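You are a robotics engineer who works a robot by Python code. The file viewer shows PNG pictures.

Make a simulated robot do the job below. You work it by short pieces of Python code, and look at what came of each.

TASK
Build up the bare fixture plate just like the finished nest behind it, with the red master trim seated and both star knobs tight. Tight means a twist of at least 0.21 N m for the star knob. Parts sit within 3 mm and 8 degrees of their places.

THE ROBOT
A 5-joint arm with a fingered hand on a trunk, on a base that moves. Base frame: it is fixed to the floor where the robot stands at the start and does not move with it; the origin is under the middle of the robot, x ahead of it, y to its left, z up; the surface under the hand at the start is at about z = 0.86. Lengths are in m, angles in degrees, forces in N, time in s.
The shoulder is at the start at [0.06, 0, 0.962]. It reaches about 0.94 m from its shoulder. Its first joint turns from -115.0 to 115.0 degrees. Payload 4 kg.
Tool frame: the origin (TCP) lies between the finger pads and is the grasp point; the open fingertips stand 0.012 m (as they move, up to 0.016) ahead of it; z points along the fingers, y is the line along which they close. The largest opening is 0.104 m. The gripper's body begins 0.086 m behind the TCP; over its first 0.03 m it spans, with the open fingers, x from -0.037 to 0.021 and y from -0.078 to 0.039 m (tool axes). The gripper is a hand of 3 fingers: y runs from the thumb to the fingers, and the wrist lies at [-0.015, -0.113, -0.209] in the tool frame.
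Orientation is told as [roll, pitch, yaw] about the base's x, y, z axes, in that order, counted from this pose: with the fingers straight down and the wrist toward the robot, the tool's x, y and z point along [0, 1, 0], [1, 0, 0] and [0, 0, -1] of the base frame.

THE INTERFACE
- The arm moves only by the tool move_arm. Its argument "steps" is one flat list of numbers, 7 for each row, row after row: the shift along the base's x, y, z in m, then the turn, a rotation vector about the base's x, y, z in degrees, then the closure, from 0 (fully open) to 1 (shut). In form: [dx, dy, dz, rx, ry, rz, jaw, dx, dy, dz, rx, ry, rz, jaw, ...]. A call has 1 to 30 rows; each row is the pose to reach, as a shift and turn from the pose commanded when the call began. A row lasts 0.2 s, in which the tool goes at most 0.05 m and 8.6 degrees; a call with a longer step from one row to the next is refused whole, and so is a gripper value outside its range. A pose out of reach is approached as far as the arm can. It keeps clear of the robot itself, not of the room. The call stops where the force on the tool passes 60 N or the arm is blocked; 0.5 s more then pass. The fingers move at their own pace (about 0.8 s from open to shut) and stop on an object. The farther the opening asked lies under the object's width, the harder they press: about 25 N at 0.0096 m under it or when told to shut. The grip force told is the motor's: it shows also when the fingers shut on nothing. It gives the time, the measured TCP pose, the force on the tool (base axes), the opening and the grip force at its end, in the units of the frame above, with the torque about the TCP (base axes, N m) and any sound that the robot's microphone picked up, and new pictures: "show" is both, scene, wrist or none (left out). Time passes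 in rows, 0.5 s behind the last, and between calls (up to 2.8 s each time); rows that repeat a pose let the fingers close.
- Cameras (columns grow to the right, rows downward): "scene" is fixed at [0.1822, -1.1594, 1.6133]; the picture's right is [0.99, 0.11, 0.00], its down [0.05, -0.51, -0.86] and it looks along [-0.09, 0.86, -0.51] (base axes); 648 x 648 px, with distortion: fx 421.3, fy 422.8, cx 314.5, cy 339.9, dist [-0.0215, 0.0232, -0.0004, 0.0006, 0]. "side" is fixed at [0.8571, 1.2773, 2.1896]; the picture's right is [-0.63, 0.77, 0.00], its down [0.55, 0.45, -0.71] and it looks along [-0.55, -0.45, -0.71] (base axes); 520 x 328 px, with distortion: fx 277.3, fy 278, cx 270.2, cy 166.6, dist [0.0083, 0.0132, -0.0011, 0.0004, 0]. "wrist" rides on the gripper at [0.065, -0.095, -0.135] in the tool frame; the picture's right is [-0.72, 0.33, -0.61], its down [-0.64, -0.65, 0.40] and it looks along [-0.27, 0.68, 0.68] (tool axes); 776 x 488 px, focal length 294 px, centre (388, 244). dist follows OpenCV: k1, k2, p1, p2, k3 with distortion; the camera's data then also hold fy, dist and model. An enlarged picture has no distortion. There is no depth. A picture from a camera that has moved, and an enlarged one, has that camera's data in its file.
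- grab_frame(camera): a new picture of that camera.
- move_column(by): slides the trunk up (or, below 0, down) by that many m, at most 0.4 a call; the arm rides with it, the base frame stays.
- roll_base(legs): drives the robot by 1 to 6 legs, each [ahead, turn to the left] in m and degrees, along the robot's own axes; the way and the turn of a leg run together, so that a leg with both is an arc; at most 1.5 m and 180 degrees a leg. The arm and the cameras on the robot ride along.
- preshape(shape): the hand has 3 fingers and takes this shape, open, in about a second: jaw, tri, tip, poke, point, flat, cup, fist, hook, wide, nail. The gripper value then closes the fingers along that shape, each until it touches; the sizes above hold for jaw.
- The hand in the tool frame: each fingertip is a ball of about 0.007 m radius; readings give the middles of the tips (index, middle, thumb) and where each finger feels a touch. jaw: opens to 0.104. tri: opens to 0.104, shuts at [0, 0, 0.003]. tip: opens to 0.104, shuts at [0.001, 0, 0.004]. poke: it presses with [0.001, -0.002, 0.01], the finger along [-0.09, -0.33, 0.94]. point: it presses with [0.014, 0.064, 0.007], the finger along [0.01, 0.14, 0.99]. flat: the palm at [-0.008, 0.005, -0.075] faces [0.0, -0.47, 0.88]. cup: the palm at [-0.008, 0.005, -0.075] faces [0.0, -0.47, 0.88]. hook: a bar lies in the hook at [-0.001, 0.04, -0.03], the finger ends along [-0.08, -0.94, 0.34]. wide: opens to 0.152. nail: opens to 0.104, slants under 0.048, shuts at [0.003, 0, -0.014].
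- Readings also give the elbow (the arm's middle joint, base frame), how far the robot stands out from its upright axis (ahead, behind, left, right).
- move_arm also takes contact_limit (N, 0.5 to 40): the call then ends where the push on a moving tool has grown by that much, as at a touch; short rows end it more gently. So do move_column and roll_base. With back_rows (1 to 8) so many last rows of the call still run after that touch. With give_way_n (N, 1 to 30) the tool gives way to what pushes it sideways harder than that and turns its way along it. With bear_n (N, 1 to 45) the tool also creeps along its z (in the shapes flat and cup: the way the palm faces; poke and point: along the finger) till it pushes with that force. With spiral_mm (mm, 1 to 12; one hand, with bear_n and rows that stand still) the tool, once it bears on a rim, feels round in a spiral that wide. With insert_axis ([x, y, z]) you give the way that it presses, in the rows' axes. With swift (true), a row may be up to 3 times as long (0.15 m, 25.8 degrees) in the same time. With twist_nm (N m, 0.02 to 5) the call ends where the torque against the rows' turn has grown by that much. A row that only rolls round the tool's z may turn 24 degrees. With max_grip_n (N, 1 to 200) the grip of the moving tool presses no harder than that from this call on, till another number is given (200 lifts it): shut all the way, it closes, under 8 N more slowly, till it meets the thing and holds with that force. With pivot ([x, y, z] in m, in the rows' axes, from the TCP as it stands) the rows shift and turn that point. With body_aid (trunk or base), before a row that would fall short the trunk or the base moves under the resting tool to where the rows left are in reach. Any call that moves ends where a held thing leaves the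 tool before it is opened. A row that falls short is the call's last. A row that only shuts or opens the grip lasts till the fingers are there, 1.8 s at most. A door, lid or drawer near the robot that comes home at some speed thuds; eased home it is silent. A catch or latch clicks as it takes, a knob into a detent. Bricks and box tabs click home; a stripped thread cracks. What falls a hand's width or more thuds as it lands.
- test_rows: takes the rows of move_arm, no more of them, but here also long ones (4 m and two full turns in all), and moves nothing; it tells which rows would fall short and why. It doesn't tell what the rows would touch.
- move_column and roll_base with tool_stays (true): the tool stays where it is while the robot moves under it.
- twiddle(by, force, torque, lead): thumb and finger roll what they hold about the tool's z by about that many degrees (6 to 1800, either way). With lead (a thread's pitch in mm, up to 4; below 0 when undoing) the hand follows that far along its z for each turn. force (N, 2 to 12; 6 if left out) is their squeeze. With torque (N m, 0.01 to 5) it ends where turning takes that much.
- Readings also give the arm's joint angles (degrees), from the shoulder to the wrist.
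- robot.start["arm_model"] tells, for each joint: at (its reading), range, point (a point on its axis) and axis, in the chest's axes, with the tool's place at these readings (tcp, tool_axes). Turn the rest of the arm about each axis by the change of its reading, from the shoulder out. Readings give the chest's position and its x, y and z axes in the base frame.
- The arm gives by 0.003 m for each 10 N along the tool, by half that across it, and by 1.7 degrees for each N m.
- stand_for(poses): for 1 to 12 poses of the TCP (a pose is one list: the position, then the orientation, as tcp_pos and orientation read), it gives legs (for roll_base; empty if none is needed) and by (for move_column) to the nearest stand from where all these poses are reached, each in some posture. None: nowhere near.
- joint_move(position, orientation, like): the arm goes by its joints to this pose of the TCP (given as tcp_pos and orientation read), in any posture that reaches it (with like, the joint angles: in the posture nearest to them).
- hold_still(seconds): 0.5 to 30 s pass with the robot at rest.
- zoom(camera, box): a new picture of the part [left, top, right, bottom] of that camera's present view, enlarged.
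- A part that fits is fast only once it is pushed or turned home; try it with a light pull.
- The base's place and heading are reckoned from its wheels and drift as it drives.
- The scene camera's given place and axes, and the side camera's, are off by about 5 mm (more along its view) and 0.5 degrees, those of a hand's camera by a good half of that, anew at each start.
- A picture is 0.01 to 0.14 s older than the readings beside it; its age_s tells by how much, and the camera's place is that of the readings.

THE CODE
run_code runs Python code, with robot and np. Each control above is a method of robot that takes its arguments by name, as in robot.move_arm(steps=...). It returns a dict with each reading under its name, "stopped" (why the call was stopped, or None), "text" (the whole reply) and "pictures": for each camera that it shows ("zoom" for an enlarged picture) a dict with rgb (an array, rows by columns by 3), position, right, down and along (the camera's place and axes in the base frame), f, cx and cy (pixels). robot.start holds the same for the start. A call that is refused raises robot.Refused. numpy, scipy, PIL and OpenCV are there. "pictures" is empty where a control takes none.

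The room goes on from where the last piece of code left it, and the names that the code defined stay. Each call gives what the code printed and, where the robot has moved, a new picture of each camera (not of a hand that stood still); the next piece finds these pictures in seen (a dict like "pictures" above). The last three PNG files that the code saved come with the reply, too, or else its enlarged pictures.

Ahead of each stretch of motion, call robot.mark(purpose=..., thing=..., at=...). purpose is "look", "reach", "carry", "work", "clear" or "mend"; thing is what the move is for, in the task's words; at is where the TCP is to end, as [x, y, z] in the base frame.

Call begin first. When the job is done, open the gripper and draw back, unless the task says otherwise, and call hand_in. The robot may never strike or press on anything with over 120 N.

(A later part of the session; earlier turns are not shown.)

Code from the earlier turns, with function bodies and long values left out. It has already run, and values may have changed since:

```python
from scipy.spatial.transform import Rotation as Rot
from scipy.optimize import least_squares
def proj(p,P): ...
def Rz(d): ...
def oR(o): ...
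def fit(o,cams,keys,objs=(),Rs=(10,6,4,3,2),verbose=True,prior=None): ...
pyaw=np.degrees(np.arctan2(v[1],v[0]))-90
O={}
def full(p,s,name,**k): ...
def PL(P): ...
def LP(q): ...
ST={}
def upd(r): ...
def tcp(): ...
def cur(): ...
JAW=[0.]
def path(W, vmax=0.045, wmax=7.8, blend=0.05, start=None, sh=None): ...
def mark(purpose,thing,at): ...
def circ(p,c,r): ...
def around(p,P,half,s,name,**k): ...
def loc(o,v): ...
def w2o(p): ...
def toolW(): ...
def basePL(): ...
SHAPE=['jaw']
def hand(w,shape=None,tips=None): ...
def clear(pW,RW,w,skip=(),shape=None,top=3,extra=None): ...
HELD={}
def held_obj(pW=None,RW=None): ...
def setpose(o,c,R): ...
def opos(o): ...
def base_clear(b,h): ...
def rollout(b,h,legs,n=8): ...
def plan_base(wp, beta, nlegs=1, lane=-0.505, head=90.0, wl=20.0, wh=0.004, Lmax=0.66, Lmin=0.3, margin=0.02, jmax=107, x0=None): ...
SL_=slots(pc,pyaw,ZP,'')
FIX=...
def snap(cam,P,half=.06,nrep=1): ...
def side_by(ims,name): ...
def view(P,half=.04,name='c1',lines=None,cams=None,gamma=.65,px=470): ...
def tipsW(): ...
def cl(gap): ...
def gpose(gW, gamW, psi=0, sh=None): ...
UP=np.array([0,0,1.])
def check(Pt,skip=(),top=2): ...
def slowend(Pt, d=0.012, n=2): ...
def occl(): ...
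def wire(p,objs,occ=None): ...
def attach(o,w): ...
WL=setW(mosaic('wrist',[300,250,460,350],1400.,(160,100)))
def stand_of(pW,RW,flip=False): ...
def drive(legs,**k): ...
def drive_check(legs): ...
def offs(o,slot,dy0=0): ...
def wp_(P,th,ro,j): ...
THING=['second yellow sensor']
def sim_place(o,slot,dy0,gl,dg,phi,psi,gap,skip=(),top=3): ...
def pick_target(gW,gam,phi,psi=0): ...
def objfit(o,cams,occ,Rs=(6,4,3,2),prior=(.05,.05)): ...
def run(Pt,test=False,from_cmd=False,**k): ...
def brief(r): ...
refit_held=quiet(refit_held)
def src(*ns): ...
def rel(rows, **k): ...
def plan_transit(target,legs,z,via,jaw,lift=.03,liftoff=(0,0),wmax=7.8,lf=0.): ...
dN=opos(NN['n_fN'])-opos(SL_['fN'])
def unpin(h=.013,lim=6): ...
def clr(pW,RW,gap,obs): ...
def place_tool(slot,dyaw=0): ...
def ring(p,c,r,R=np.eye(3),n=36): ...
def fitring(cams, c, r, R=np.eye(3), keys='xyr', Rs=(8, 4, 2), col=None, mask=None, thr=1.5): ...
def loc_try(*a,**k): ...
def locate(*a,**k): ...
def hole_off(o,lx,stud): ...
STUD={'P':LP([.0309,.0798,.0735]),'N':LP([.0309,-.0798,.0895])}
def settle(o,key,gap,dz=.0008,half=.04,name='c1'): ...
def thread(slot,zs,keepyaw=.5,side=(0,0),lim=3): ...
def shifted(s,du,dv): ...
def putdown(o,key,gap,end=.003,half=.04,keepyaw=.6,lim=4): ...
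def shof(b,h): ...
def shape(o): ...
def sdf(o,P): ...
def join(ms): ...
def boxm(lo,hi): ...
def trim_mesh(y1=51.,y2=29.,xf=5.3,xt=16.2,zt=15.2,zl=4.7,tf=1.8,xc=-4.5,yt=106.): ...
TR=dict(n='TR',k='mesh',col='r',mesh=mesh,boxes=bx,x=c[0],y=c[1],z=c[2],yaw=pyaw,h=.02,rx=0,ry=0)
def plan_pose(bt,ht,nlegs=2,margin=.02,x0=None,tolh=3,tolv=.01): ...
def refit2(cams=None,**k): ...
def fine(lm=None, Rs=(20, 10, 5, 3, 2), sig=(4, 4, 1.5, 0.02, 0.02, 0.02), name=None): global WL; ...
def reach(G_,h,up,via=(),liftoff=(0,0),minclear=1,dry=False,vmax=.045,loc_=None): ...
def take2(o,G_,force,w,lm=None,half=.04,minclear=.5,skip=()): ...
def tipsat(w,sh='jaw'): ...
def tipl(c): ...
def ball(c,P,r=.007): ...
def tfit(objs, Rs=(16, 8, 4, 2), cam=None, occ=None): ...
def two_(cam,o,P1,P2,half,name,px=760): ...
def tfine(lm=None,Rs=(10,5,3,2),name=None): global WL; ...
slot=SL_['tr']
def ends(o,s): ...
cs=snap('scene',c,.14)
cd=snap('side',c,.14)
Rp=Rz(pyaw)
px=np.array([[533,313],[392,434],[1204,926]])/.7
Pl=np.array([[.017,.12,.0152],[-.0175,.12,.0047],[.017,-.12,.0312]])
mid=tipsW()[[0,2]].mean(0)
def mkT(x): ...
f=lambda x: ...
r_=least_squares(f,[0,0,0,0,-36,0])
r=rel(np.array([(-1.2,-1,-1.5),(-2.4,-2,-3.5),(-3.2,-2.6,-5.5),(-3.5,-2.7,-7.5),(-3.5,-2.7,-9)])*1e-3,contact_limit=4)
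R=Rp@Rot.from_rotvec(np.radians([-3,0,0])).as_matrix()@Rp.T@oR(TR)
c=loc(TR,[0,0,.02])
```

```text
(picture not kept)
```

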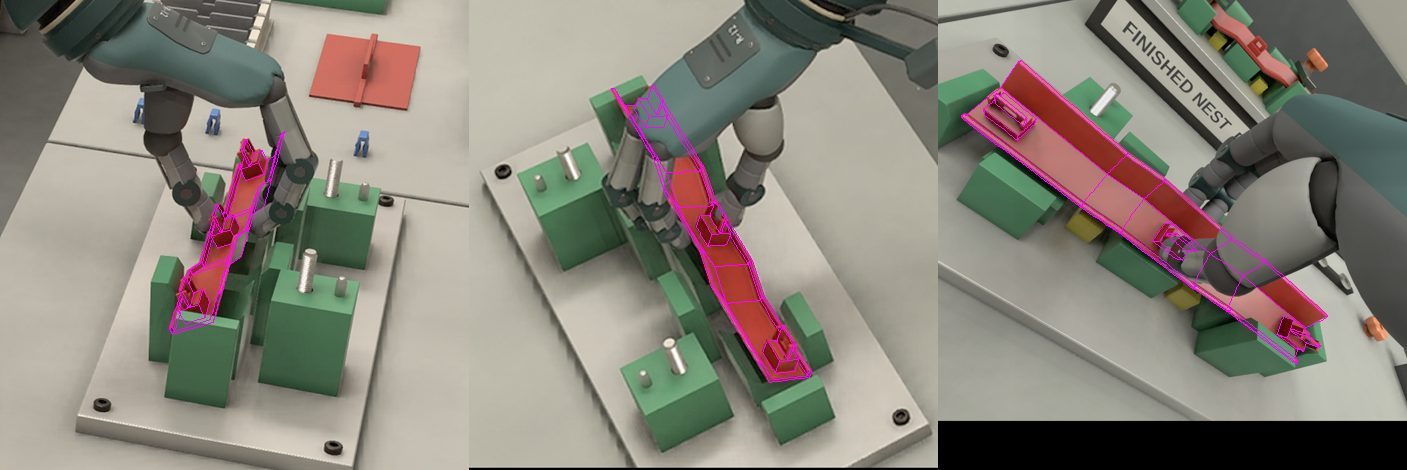

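```python
mark('mend',THING[0],tcp()[0])
r=rel([(0,.0003,-.0012),(.0003,.0004,-.002),(.001,.0004,-.002,cl(.026)),(.002,.0004,-.002,cl(.031)),(.003,.0004,-.001,cl(.038)),(.003,.0004,.001,cl(.046)),(.003,.0004,.002,cl(.046))]); print(r['text'][:600])
HELD.clear(); TR.update({k:slot[k] for k in('x','y','z','yaw','rx','ry')})
locate(False,Rs=(10,5,3,2)); c=loc(slot,[0,0,.02]); cams=[snap('scene',c,.14),snap('side',c,.14),WL]
objfit(TR,cams,[x for x in occl() if x is not TR],Rs=(14,8,5,3,2)); offs(TR,slot); ends(TR,slot)
view(c,.14,'b',lambda k:wire(k,[TR]),cams=cams,px=560); full(WL,.6,'a',tick=0,gamma=.75)
```

```text
t 445.8 F [0.6, 0.3, -0.3] w 0.0453 g 0.1 j [97, 40, 138, -49, -1] 
time_s: 445.8
tcp_pos: [0.4501, 0.1764, 0.9271]
orientation: [-0.8, -14.4, -19.4]
wrist_force: [0.6, 0.3, -0.3]
ft_torque: [-0.01, 0.01, 0.04]
gripper_width: 0.0453
grasp_force: 0.1
shape: jaw
fingertips: [[0.0059, 0.0287, 0.0039], [-0.0107, 0.0297, 0.004], [0.0, -0.0301, 0.003]]
joint angles: [97.2, 39.9, 0.0, 137.7, 0.0, -49.2, -1.0]
elbow: [0.2446, 0.2376, 1.4546]
joints allow a turn about the tool's z of: [0.0, 0.0]
trunk travel left (down, up): [-0.731, 0.259]
robot x, y, heading: [-0.0003, 0.2663, 76.7]
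stands out: [0.286, 0.286, 0.326, 0.514]
chest position: [-0.0001, 0.264, 1.2185]
che
tool corr [0.5 0.6 0. ] [ 0.08 -0.29  0.04] dz -0.2 base [-0.4708 -0.0634] 96.12
TR n [392, 361, 887] med [0.53, 0.35, 0.57] hand shift [-0.1 -0.   0.1]
off slot mm [-0.4 -0.8  0.4] yaw 0.1 lean u,v [ 0.6 -0.1]
  end 0.12 [-0.6 -0.9  0.9]
  end -0.12 [-0.  -0.9  0.4]
at 446 s; pictures: scene, wrist, side, c0.png, b.png, a.png
```

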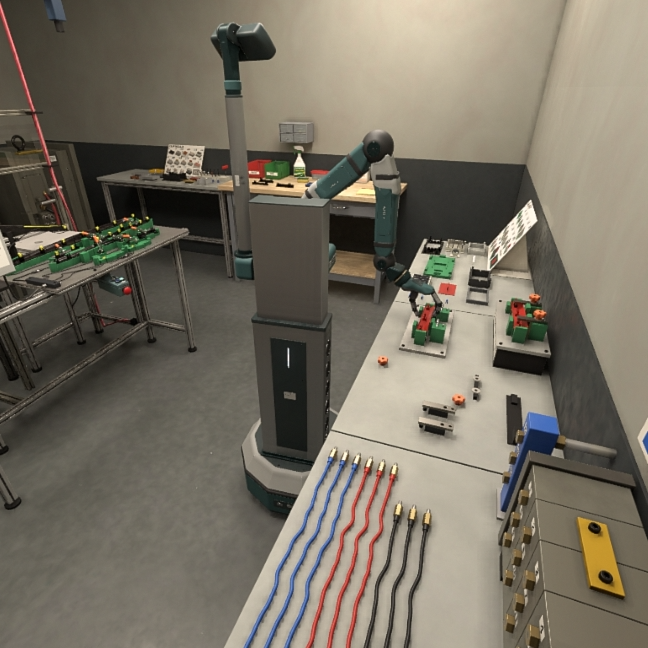

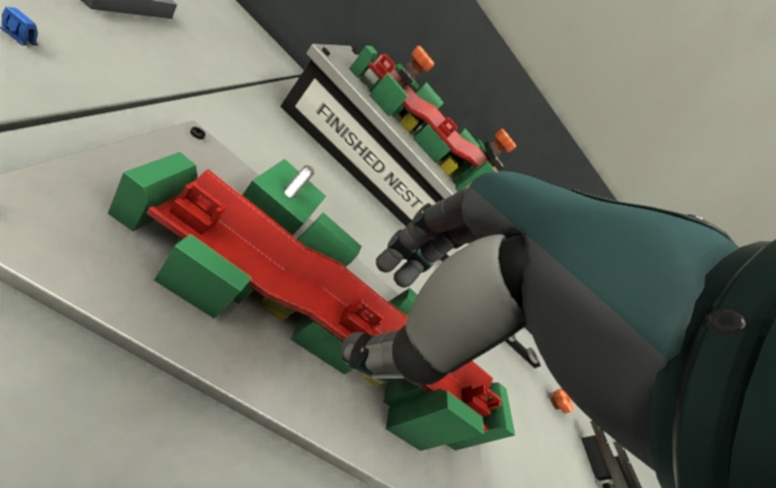

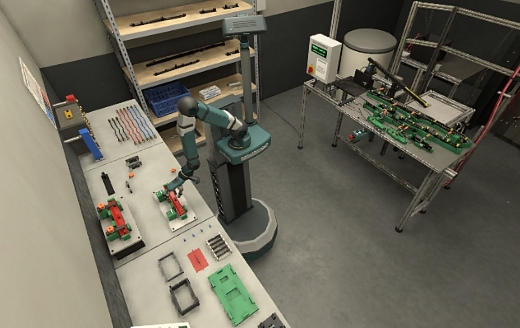

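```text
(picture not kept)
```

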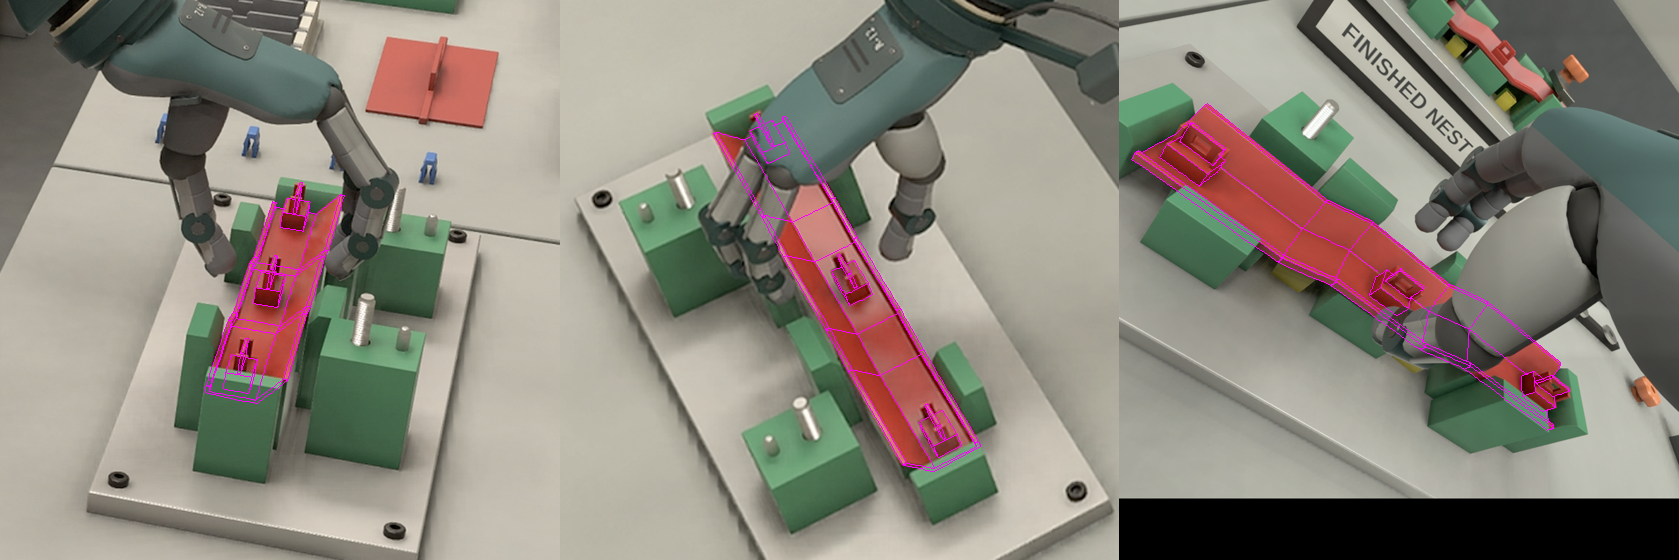

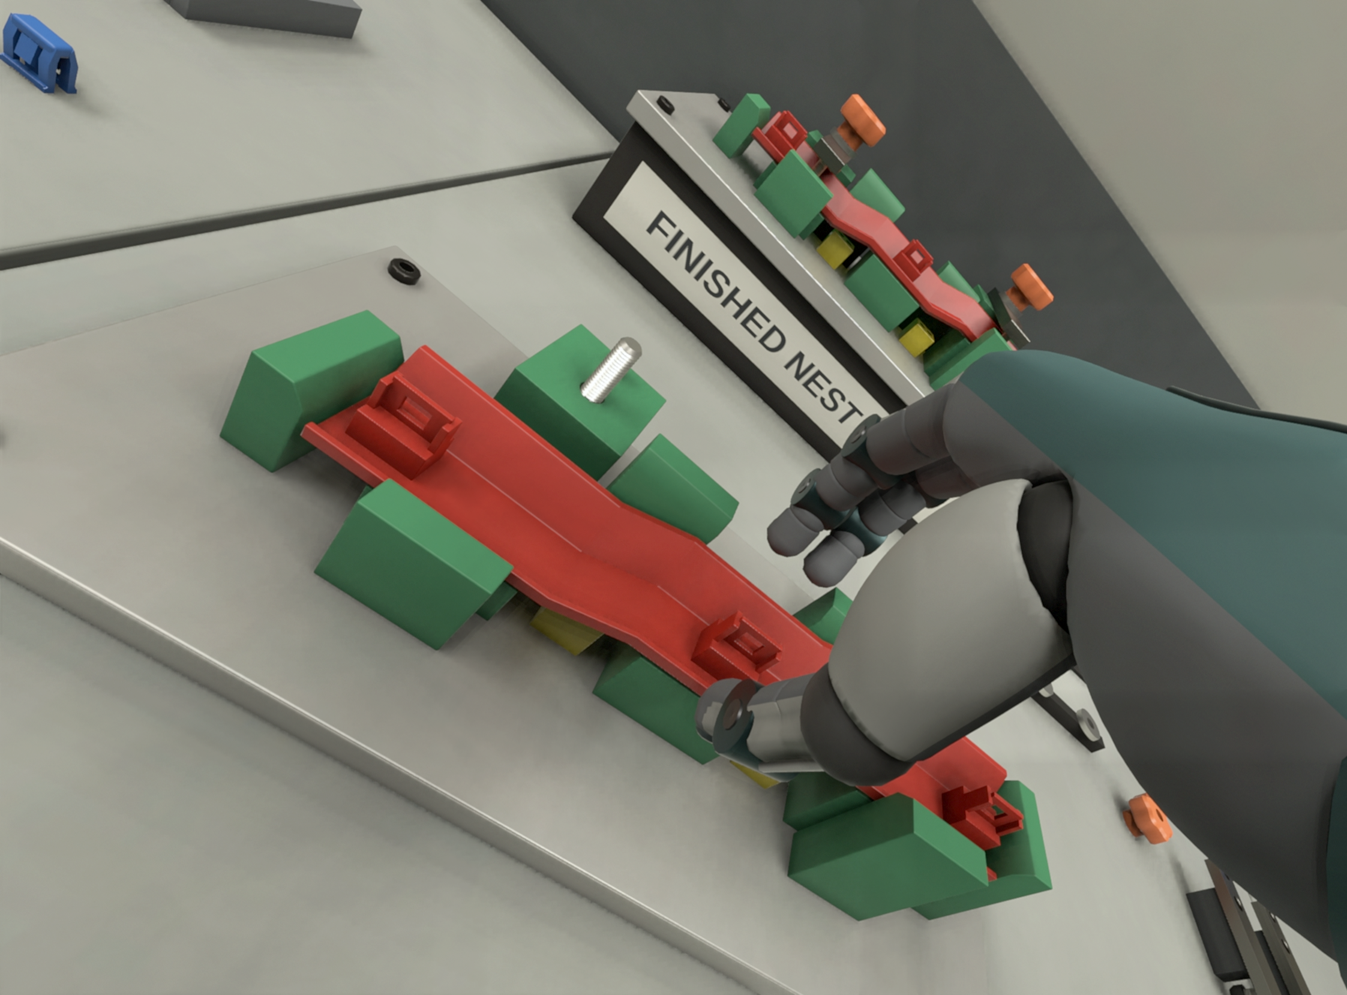

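```python
c=LP([.085,-.49,.02]); BS=snap('scene',c,.075); BD=snap('side',c,.075)
view(c,.07,'a',None,cams=[BS,BD],px=800)
c=opos(slot)+dN+Rp@[.03,0,.04]; print(PL(c)); NS2=snap('scene',c,.13); ND2=snap('side',c,.13)
view(c+Rp@[0,-.08,.008],.06,'b',None,cams=[NS2,ND2],px=800)
view(c+Rp@[0,.08,-.008],.06,'c',None,cams=[NS2,ND2],px=800)
print(FIX['bar1'],FIX['bar2'],FIX['wrail'],FIX['K1'],FIX['K2'])
```

```text
[ 0.3056 -0.0007  0.1386]
{'n': 'bar1', 'k': 'box', 'col': None, 'x': np.float64(0.4228643615235781), 'y': np.float64(-0.26717111779222924), 'z': np.float64(0.8607786966316282), 'yaw': np.float64(-14.782393326813278), 't': 0.086, 'w': 0.018000000000000016, 'h': 0.03} {'n': 'bar2', 'k': 'box', 'col': None, 'x': np.float64(0.4050039562721024), 'y': np.float64(-0.3348542465929361), 'z': np.float64(0.8607786966316282), 'yaw': np.float64(-14.782393326813278), 't': 0.086, 'w': 0.018000000000000016, 'h': 0.03} {'n': 'wrail', 'k': 'box', 'col': None, 'x': np.float64(0.549433567324183), 'y': np.float64(-0.14026471077113312), 'z': np.float64(0.8607786966316282), 'yaw': np.float64(-14.782393326813278), 't': 0.023999999999999994, 'w': 0.09999999999999998, 'h': 0.016} {'n': 'K1', 'k': 'cyl', 'x': np.float64(0.28449692092051104), 'y': np.float64(-0.04098035453926899), 'z': np.float64(0.8607786966316282), 'r': 0.017, 'h': 0.022} {'n': 'K2', 'k': 'cyl', 'x': np.float64(0.4849766554000431), 'y': np.float64(-0.2136474506028107), 'z': np.float64(0.8607786966316282), 'r': 0.017, 'h': 0.022}
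at 446 s; pictures: a.png, b.png, c.png
```

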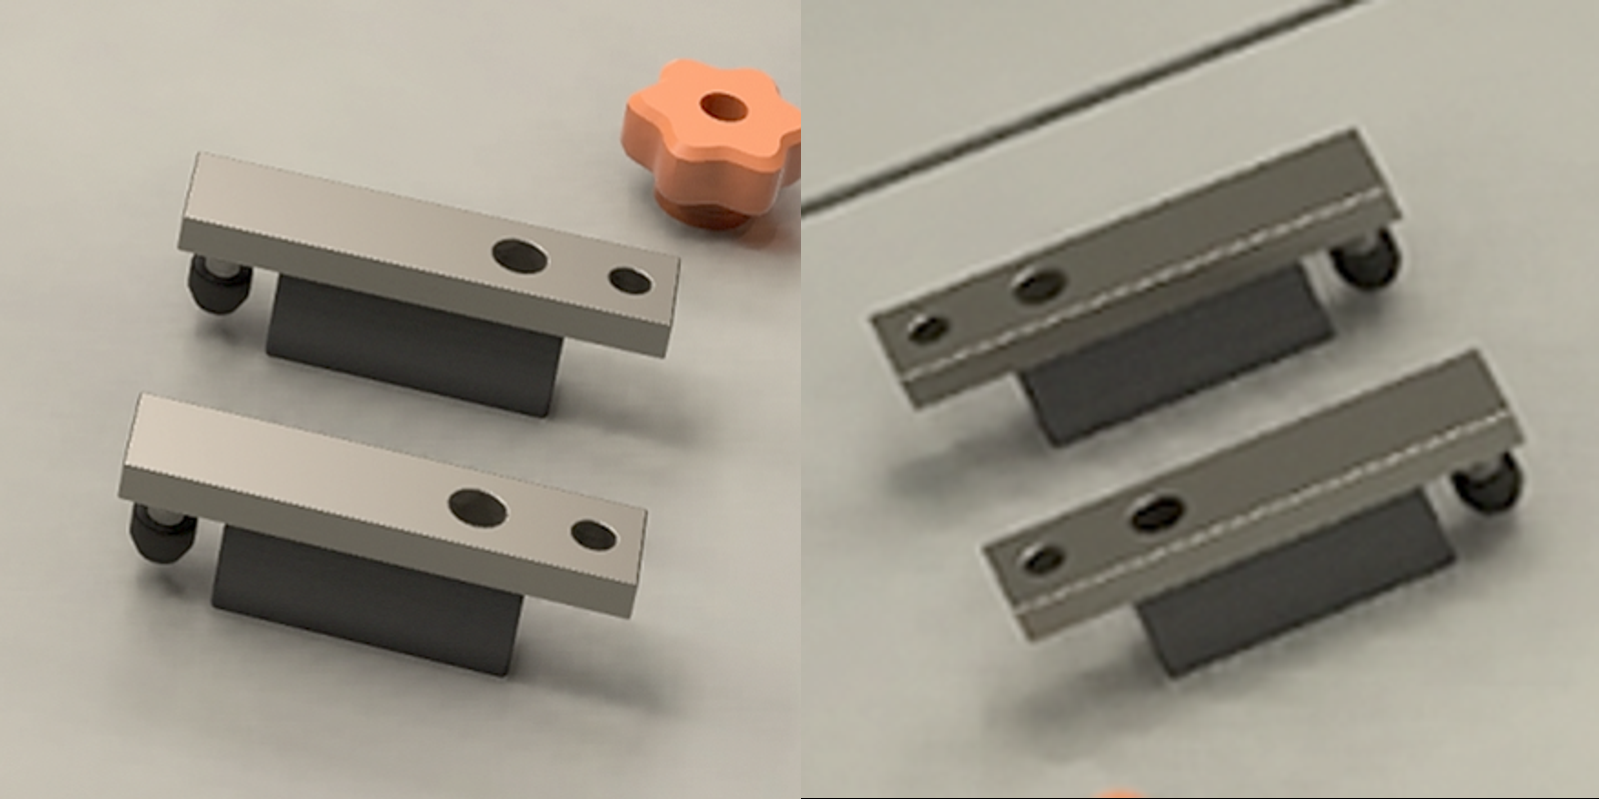

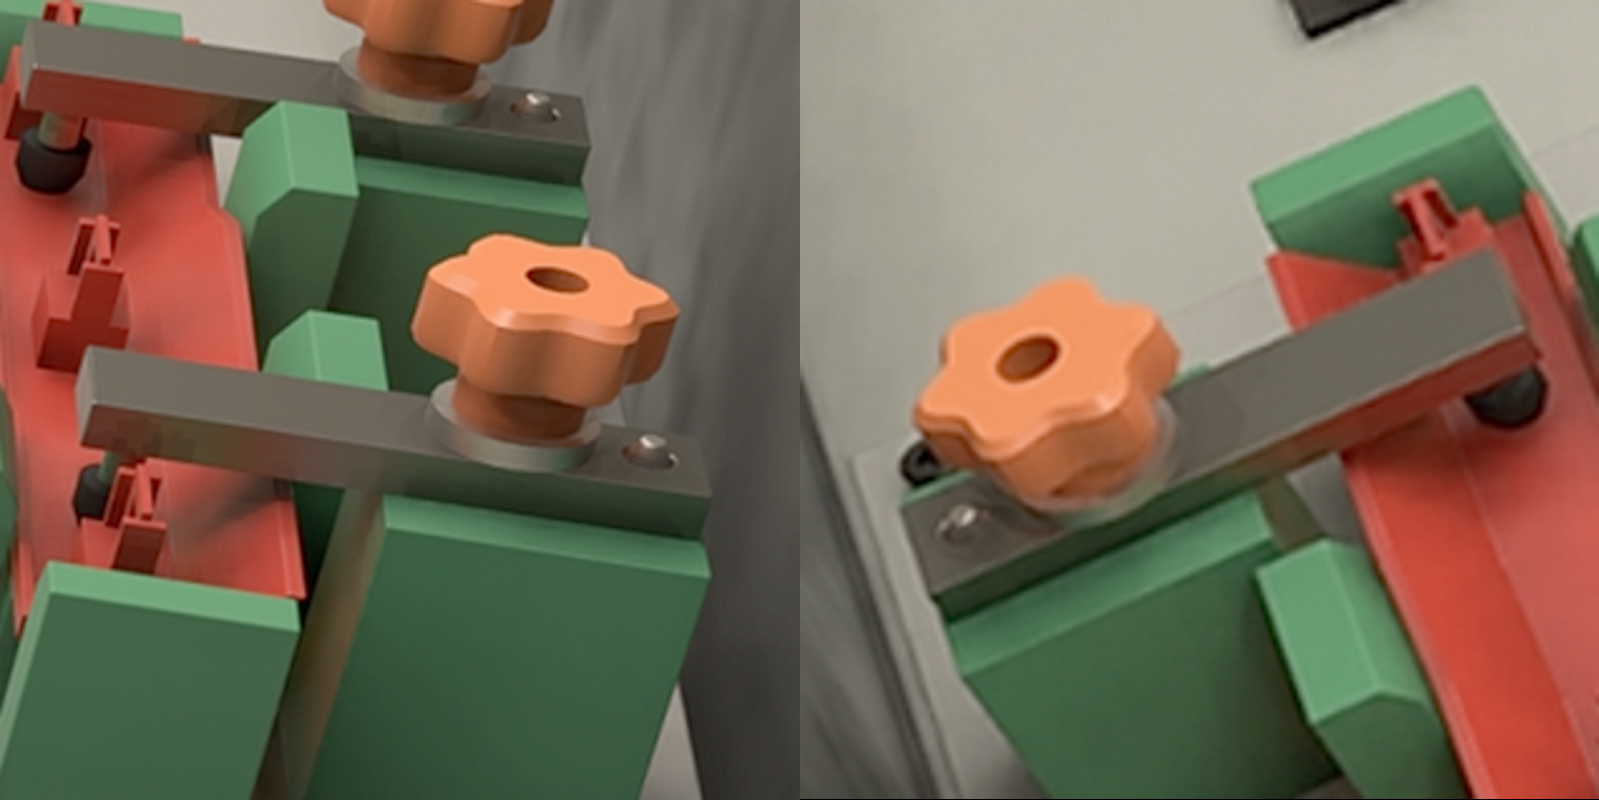

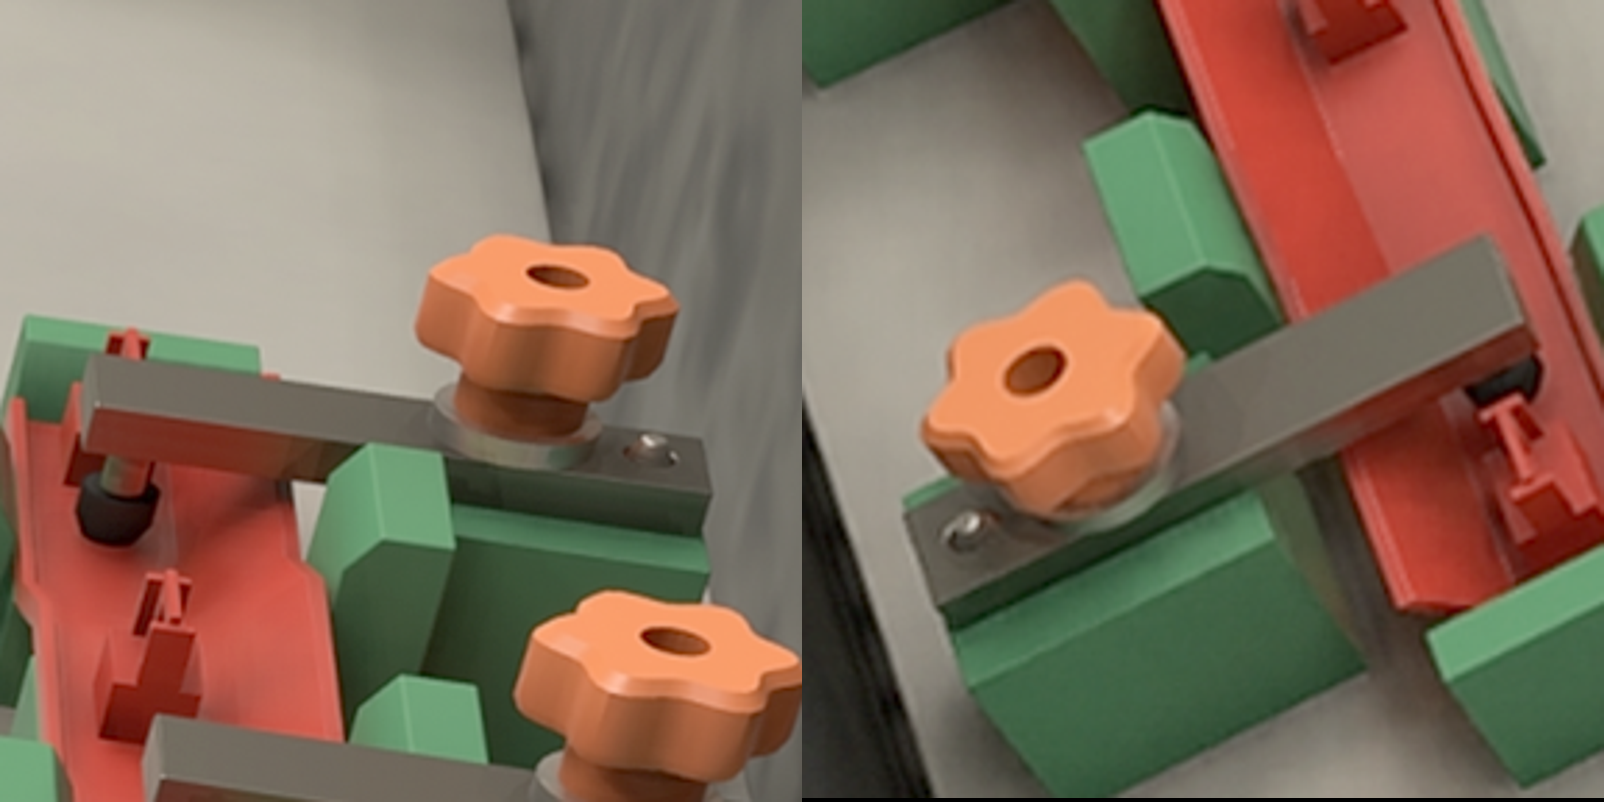

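```python
def mkbar(n,u,v,z,yaw=0):
    p=LP([u,v,z]); return dict(n=n,k='box',col=None,x=p[0],y=p[1],z=p[2],yaw=pyaw+yaw,t=.086,w=.018,h=.008,rx=0,ry=0)
B1=mkbar('B1',.085,-.455,.022); B2=mkbar('B2',.085,-.525,.022)
for b in(B1,B2):
    fit(b,[BS,BD],['x','y','z','yaw','t','w','h'],Rs=(20,10,6,4,2)); print(PL(opos(b)),b['yaw']-pyaw,b['t'],b['w'],b['h'])
    for lx,r0 in((.015,.005),(.034,.0036)):
        c,r,e,n=fitring([BS,BD],loc(b,[lx,0,b['h']]),r0,keys='xyr'); print('  hole',((c-opos(b))@oR(b)*1e3).round(2),round(r*1e3,2),round(e,2),n)
view(LP([.085,-.49,.02]),.07,'a',lambda k:wire(k,[B1,B2])+[ring(k,loc(b,[lx,0,b['h']]),r) for b in(B1,B2) for lx,r in((.015,.005),(.034,.0036))]+[ring(k,loc(b,[-.038,0,z]),r) for b in(B1,B2) for z,r in((-.008,.0052),(-.0175,.0035))],cams=[BS,BD],px=800)
```

```text
B1 x=422.4 y=-266.9 z=882.6 yaw=-14.9 t=85.1 w=19.8 h=7.8 | n [112, 93] med 0.13
[ 0.0845 -0.4549  0.0219] -0.07283082614267222 0.08511013533935148 0.0198032516589031 0.007760723723920935
  hole [15.43 -0.05  7.76] 4.68 0.3 [48, 48]
  hole [34.42 -0.06  7.76] 3.56 0.27 [48, 48]
B2 x=404.9 y=-334.6 z=882.5 yaw=-14.8 t=84.6 w=19.4 h=7.7 | n [114, 88] med 0.13
[ 0.0848 -0.5248  0.0217] 0.00044041989358767353 0.0845646195239255 0.019386071802213696 0.007741555972710118
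  hole [15.13  0.13  7.74] 4.72 0.37 [48, 48]
  hole [34.14  0.09  7.74] 3.59 0.33 [48, 48]
at 446 s; pictures: a.png
```

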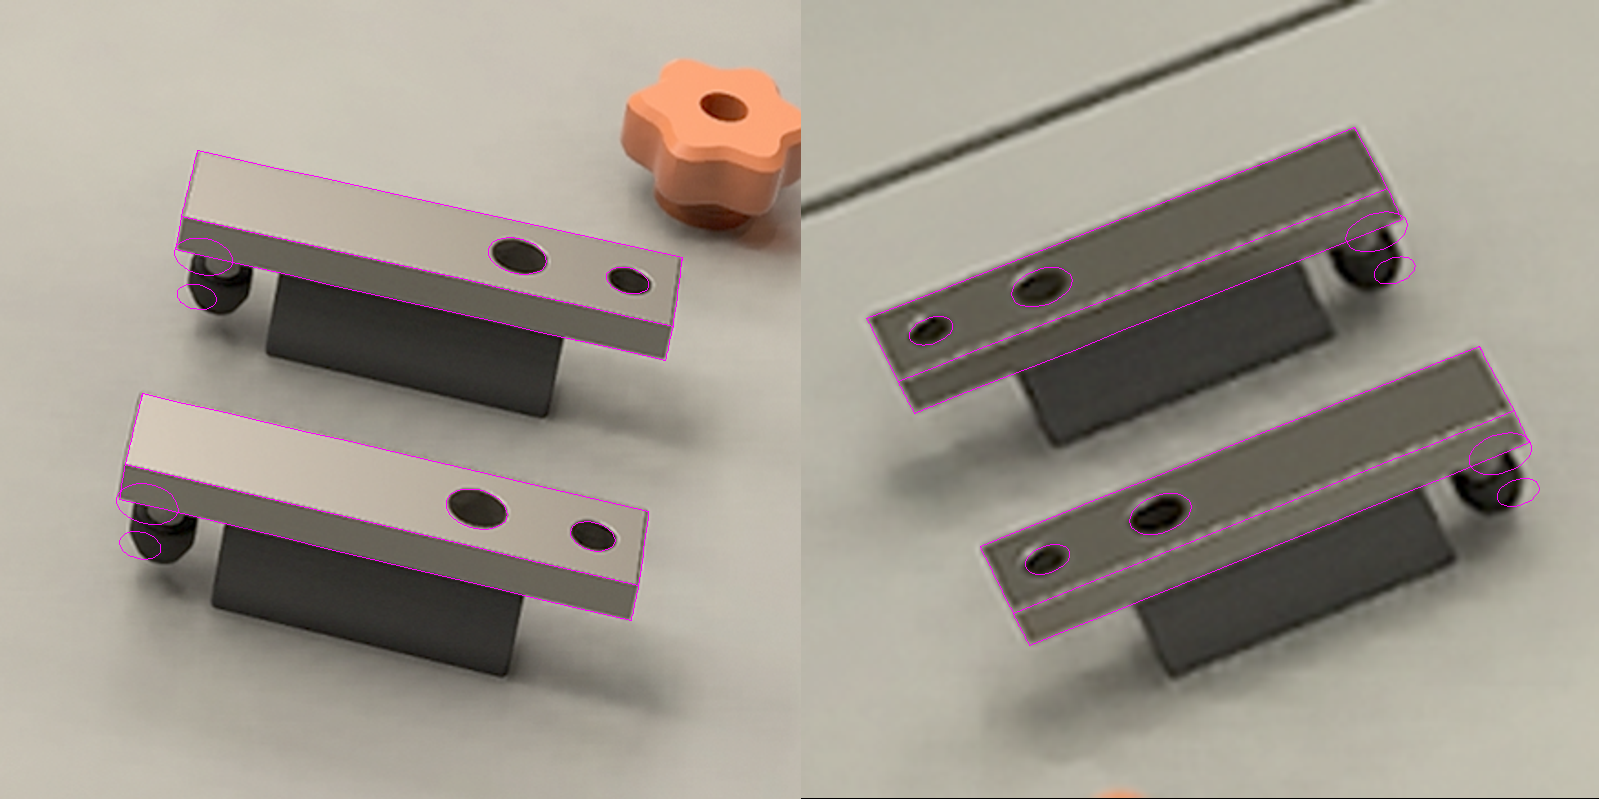

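```python
for b in(B1,B2): b.update(t=.0849,w=.0196,h=.0078,yaw=pyaw); O[b['n']]=b
for k,b in(('bar1',B1),('bar2',B2)):
    p=LP([.0835,PL(opos(b))[1],0]); FIX[k].update(x=p[0],y=p[1],t=.05,w=.014,h=.0215)
print(STUD,[(k,PL(opos(O[k])).round(4),round(O[k]['yaw']-pyaw,2),O[k]['h']) for k in('CL','CH')]); src('hole_off')
for k,blk in(('P','CL'),('N','CH')):
    s=PL(STUD[k]) if abs(STUD[k][2])>.5 else STUD[k]; SL_['bar'+k]=dict(mkbar('bar'+k,s[0]-.0153,s[1],PL(opos(O[blk]))[2]+O[blk]['h']),t=.0849,w=.0196,h=.0078); print(PL(opos(SL_['bar'+k])))
SHAPE[0]='tip'
gl=np.array([0,0,.0042])
for k in 'PN':
    for dz in(0,.004):
        s=dict(SL_['bar'+k]); s['z']+=dz
        print(k,dz,[sim_place(B1,s,0,gl,0,0,0,g,top=2) for g in(.085,.095)])
for b in(B1,B2):
    p,R=pick_target(loc(b,gl),pyaw,0,0); print(clear(p,R,.099,skip=(b['n'],),top=3),stand_of(p,R))
G_=dict(g=loc(B1,gl),gam=pyaw,psi=0,gap=.099); tg=pick_target(G_['g'],pyaw,0,0)
legs=plan_base(*stand_of(*tg),1,lane=-.505,head=85,wl=5,wh=.001,margin=.018)
SHAPE[0]='jaw'
print([ (b.round(3),round(h,1),round(base_clear(b,h),3)) for b,h in rollout(*basePL(),legs,6)])
```

```text
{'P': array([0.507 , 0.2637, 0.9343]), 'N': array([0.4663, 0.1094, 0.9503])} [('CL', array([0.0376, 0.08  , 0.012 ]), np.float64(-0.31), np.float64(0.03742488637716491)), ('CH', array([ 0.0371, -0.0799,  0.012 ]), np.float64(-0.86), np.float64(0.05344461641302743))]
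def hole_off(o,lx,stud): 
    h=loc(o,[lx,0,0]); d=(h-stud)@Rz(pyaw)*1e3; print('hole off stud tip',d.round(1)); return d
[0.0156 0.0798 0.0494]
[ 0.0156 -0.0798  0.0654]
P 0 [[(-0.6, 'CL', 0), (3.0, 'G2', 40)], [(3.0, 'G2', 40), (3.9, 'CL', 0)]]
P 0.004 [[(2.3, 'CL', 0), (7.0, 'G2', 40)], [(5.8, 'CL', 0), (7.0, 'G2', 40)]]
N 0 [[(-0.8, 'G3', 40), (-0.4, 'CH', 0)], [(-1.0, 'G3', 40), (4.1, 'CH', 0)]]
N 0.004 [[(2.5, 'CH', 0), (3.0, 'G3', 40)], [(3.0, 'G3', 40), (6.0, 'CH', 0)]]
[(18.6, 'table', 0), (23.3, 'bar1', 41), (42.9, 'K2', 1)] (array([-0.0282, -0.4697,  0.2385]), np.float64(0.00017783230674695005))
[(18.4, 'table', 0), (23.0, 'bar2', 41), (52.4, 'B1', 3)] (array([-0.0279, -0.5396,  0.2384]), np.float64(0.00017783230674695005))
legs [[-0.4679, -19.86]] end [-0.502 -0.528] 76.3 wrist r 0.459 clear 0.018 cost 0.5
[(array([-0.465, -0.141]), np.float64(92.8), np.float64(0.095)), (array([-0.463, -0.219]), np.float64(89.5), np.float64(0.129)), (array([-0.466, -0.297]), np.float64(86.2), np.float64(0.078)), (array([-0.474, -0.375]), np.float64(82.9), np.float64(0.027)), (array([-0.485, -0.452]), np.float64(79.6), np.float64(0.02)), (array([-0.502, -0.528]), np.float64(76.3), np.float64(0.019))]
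at 446 s; pictures: none, as the robot has not moved
```

```python
SHAPE[0]='tip'; tg=pick_target(G_['g'],pyaw,0,0); SHAPE[0]='jaw'
legs=plan_base(*stand_of(*tg),1,lane=-.507,head=85,wl=5,wh=.001,margin=.021)
Pt,m,b=plan_transit(tg,legs,.135,[],.2,lift=.055); assert m>3 and not b
mark('clear',THING[0],Pt[-1][:3]); r=run(Pt); assert not r['stopped']
THING[0]='clamp bar'; mark('reach',THING[0],w2o(G_['g']))
r=upd(robot.preshape(shape='tip')); SHAPE[0]='tip'; JAW[0]=0.; brief(r); print(r['fingertips'])
assert drive_check(legs)>15
r=drive(legs); print(r['stopped']); locate(False,Rs=(40,20,10,5,3,2),name='a'); print(basePL(),PL(toolW()[0]))
```

```text
legs [[-0.4682, -20.76]] end [-0.505 -0.528] 75.4 wrist r 0.462 clear 0.021 cost 0.5
prepose [0.0555 0.2144 0.135 ] 143.0 0.0 res -0.0
clear: G11/10 TR/25 TR/49 studP/48 studP/53 TR/65 G10/80 other/74 other/74
9 rows
t 448.1 F [0.1, -0.6, 1.0] w 0.0812 g 0.0 j [75, 35, 109, -2, 0] 
t 449.0 F [-0.9, 0.2, -0.7] w 0.0918 g 0.1 j [75, 35, 109, -2, 0] 
[[-0.0003, 0.0594, 0.0015], [-0.0097, -0.0031, -0.0415], [-0.0005, -0.0577, 0.0017]]
drive: hand (51.1, 'studP') base [95, 128, 79, 26, 23, 22]
t 452.2 F [0.1, -0.3, 0.0] w 0.0972 g 0.1 j [75, 35, 109, -2, 0] 
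    base by wheels [-0.502 -0.519] 75.4
None
tool corr [-3.8 -3.3  1.3] [-0.53 -0.94  0.82] dz 1.1 base [-0.5052 -0.5303] 76.22
(array([-0.5052, -0.5303]), np.float64(76.21631839127946)) [ 0.084  -0.4487  0.1354]
at 458 s; pictures: scene, wrist, side, c0.png, a.png
```

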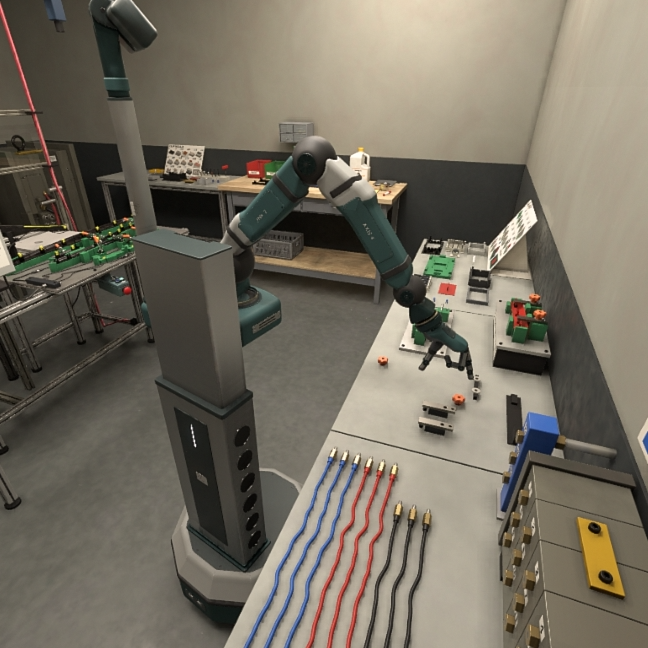

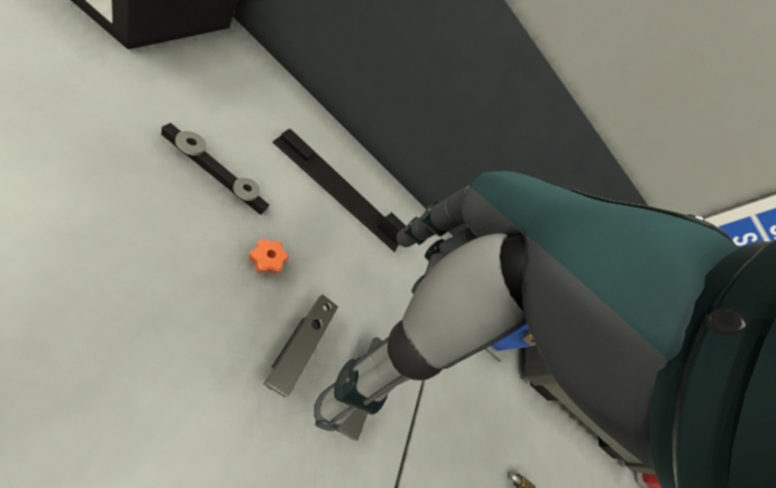

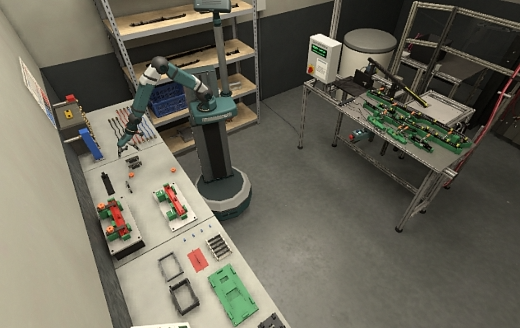

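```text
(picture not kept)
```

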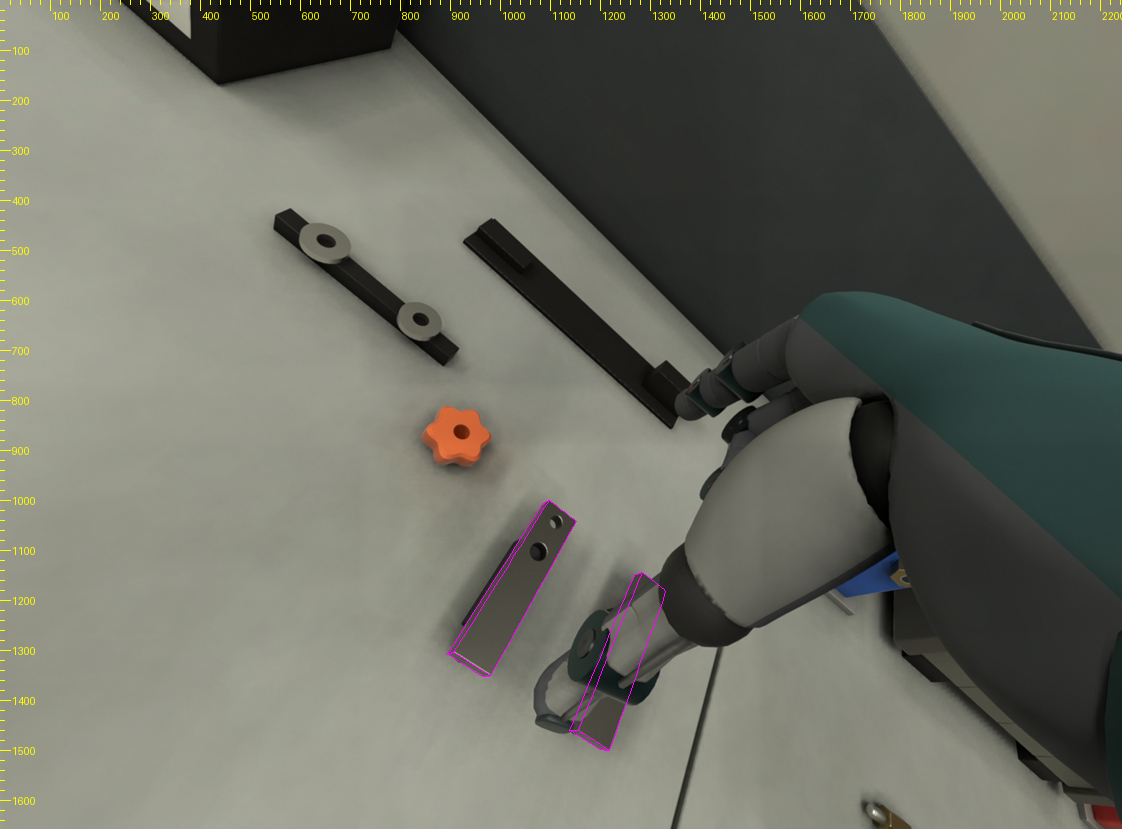

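```python
WPK2=WL
tfine([B1,B2])
p,th,ro,phi=gpose(G_['g'],G_['gam'],G_['psi']); c0=cur(); j=cl(G_['gap']); print('lean',round(phi,1),j)
Pt=slowend(path([wp_(p+UP*.06,th,ro,j),wp_(p+UP*.02,th,ro,j)],vmax=.03,blend=.02)); m,b=check(Pt); assert m>6 and not b
r=run(Pt); print(r['fingertips'])
tfine([B1,B2],Rs=(16,8,4,2)); print(((tipsW()-opos(B1))@oR(B1)*1e3).round(1)[[0,2]])
c=loc(B1,[0,0,.015]); view(c,.07,'a',lambda k:[circ(k,t,.007) for t in tipsW()[[0,2]]]+wire(k,[B1]),px=560)
```

```text
tfit [0.7 0.3 3. ] n 184 med 0.56
lean 0.1 0.043689320388349384
clear: B1/86 B1/61 B1/37 B1/23 B1/17 B1/14
t 469.1 F [-0.5, -0.5, 0.8] w 0.0987 g 0.0 j [76, 48, 107, -12, 0] 
[[-0.0004, 0.0575, 0.0034], [-0.009, -0.0047, -0.0463], [0.0006, -0.0575, 0.002]]
tfit [ 1.4 -1.  -4.5] n 214 med 0.49
[[ 60.   -0.9  19.6]
 [-55.   -0.5  20.9]]
at 469 s; pictures: scene, wrist, side, a.png
```

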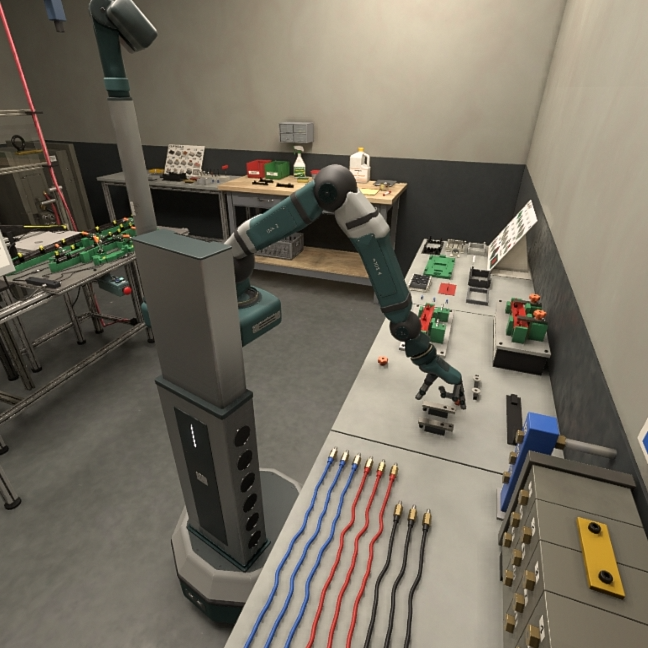

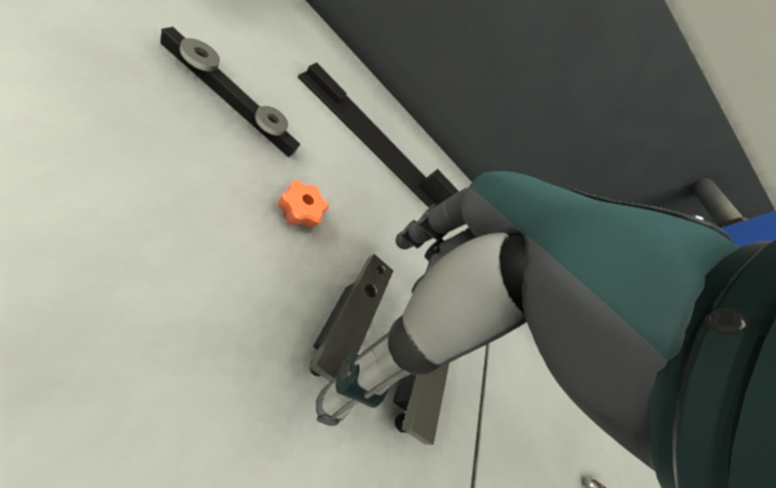

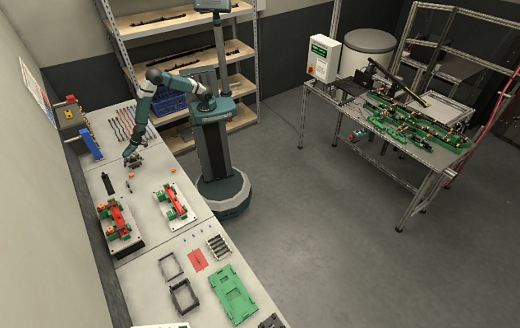

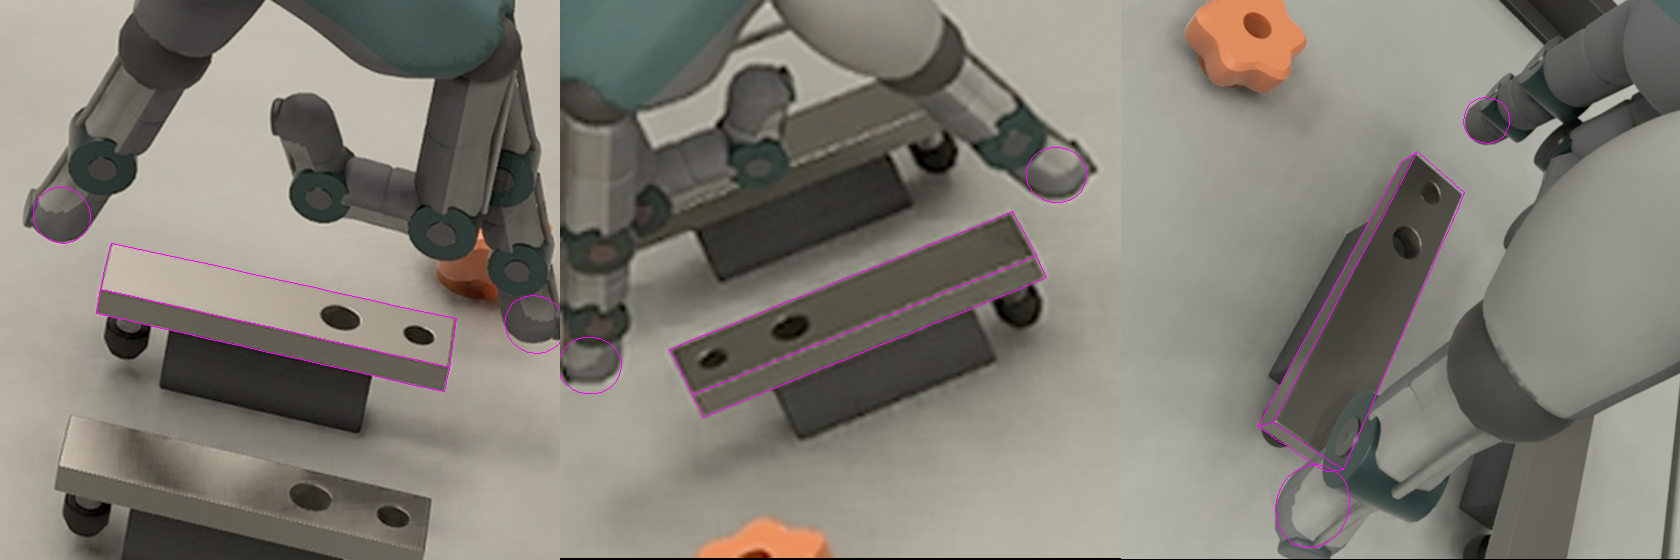

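```python
for w in(.103,.099,.085,.07,.05):
    H=hand(w,'tip'); print(w,(H[[0,2,4],1:]*1e3).round(1).tolist(),(H[[40,42,44],1:]*1e3).round(1).tolist())
t=tipsW(); cs=snap('scene',t[[0,2]].mean(0),.09)
for i,k in enumerate((2,0)):
    P=t[k]+UP*.015; h=.035*cs['f']/((P-cs['position'])@cs['along']); around(cs,P,h,380/h,'t%d'%i,lines=[circ(cs,t[k],.007),proj(cs,[t[k],t[k]+UP*.03])]+[proj(cs,[t[k],t[k]+.025*(UP*np.cos(np.radians(a))+(1 if k==2 else -1)*Rp[:,0]*np.sin(np.radians(a)))]) for a in(10,20,30)],gamma=.65,tick=0)
side_by(['t0','t1'],'a')
```

```text
0.103 [[57.3, 3.7, 7.0], [56.4, -3.9, 7.3], [55.5, -11.5, 7.6]] [[31.5, -79.0, 10.0], [-58.0, -1.2, 7.5], [-55.9, -9.6, 8.0]]
0.099 [[55.3, 3.7, 7.0], [54.6, -3.9, 7.3], [54.0, -11.5, 7.6]] [[-57.1, 3.0, 7.3], [-55.3, -5.4, 7.7], [-53.5, -13.8, 8.2]]
0.085 [[48.3, 3.7, 7.0], [48.5, -3.9, 7.3], [48.7, -11.5, 7.6]] [[-50.1, 3.0, 7.3], [-49.5, -5.4, 7.7], [-48.9, -13.8, 8.2]]
0.07 [[40.8, 3.7, 7.0], [41.9, -3.9, 7.3], [43.1, -11.5, 7.6]] [[-42.6, 3.0, 7.3], [-43.2, -5.4, 7.7], [-43.9, -13.8, 8.2]]
0.05 [[30.8, 3.7, 7.0], [33.2, -3.9, 7.3], [35.6, -11.5, 7.6]] [[-32.6, 3.0, 7.3], [-34.9, -5.4, 7.7], [-37.2, -13.8, 8.2]]
at 469 s; pictures: a.png
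```

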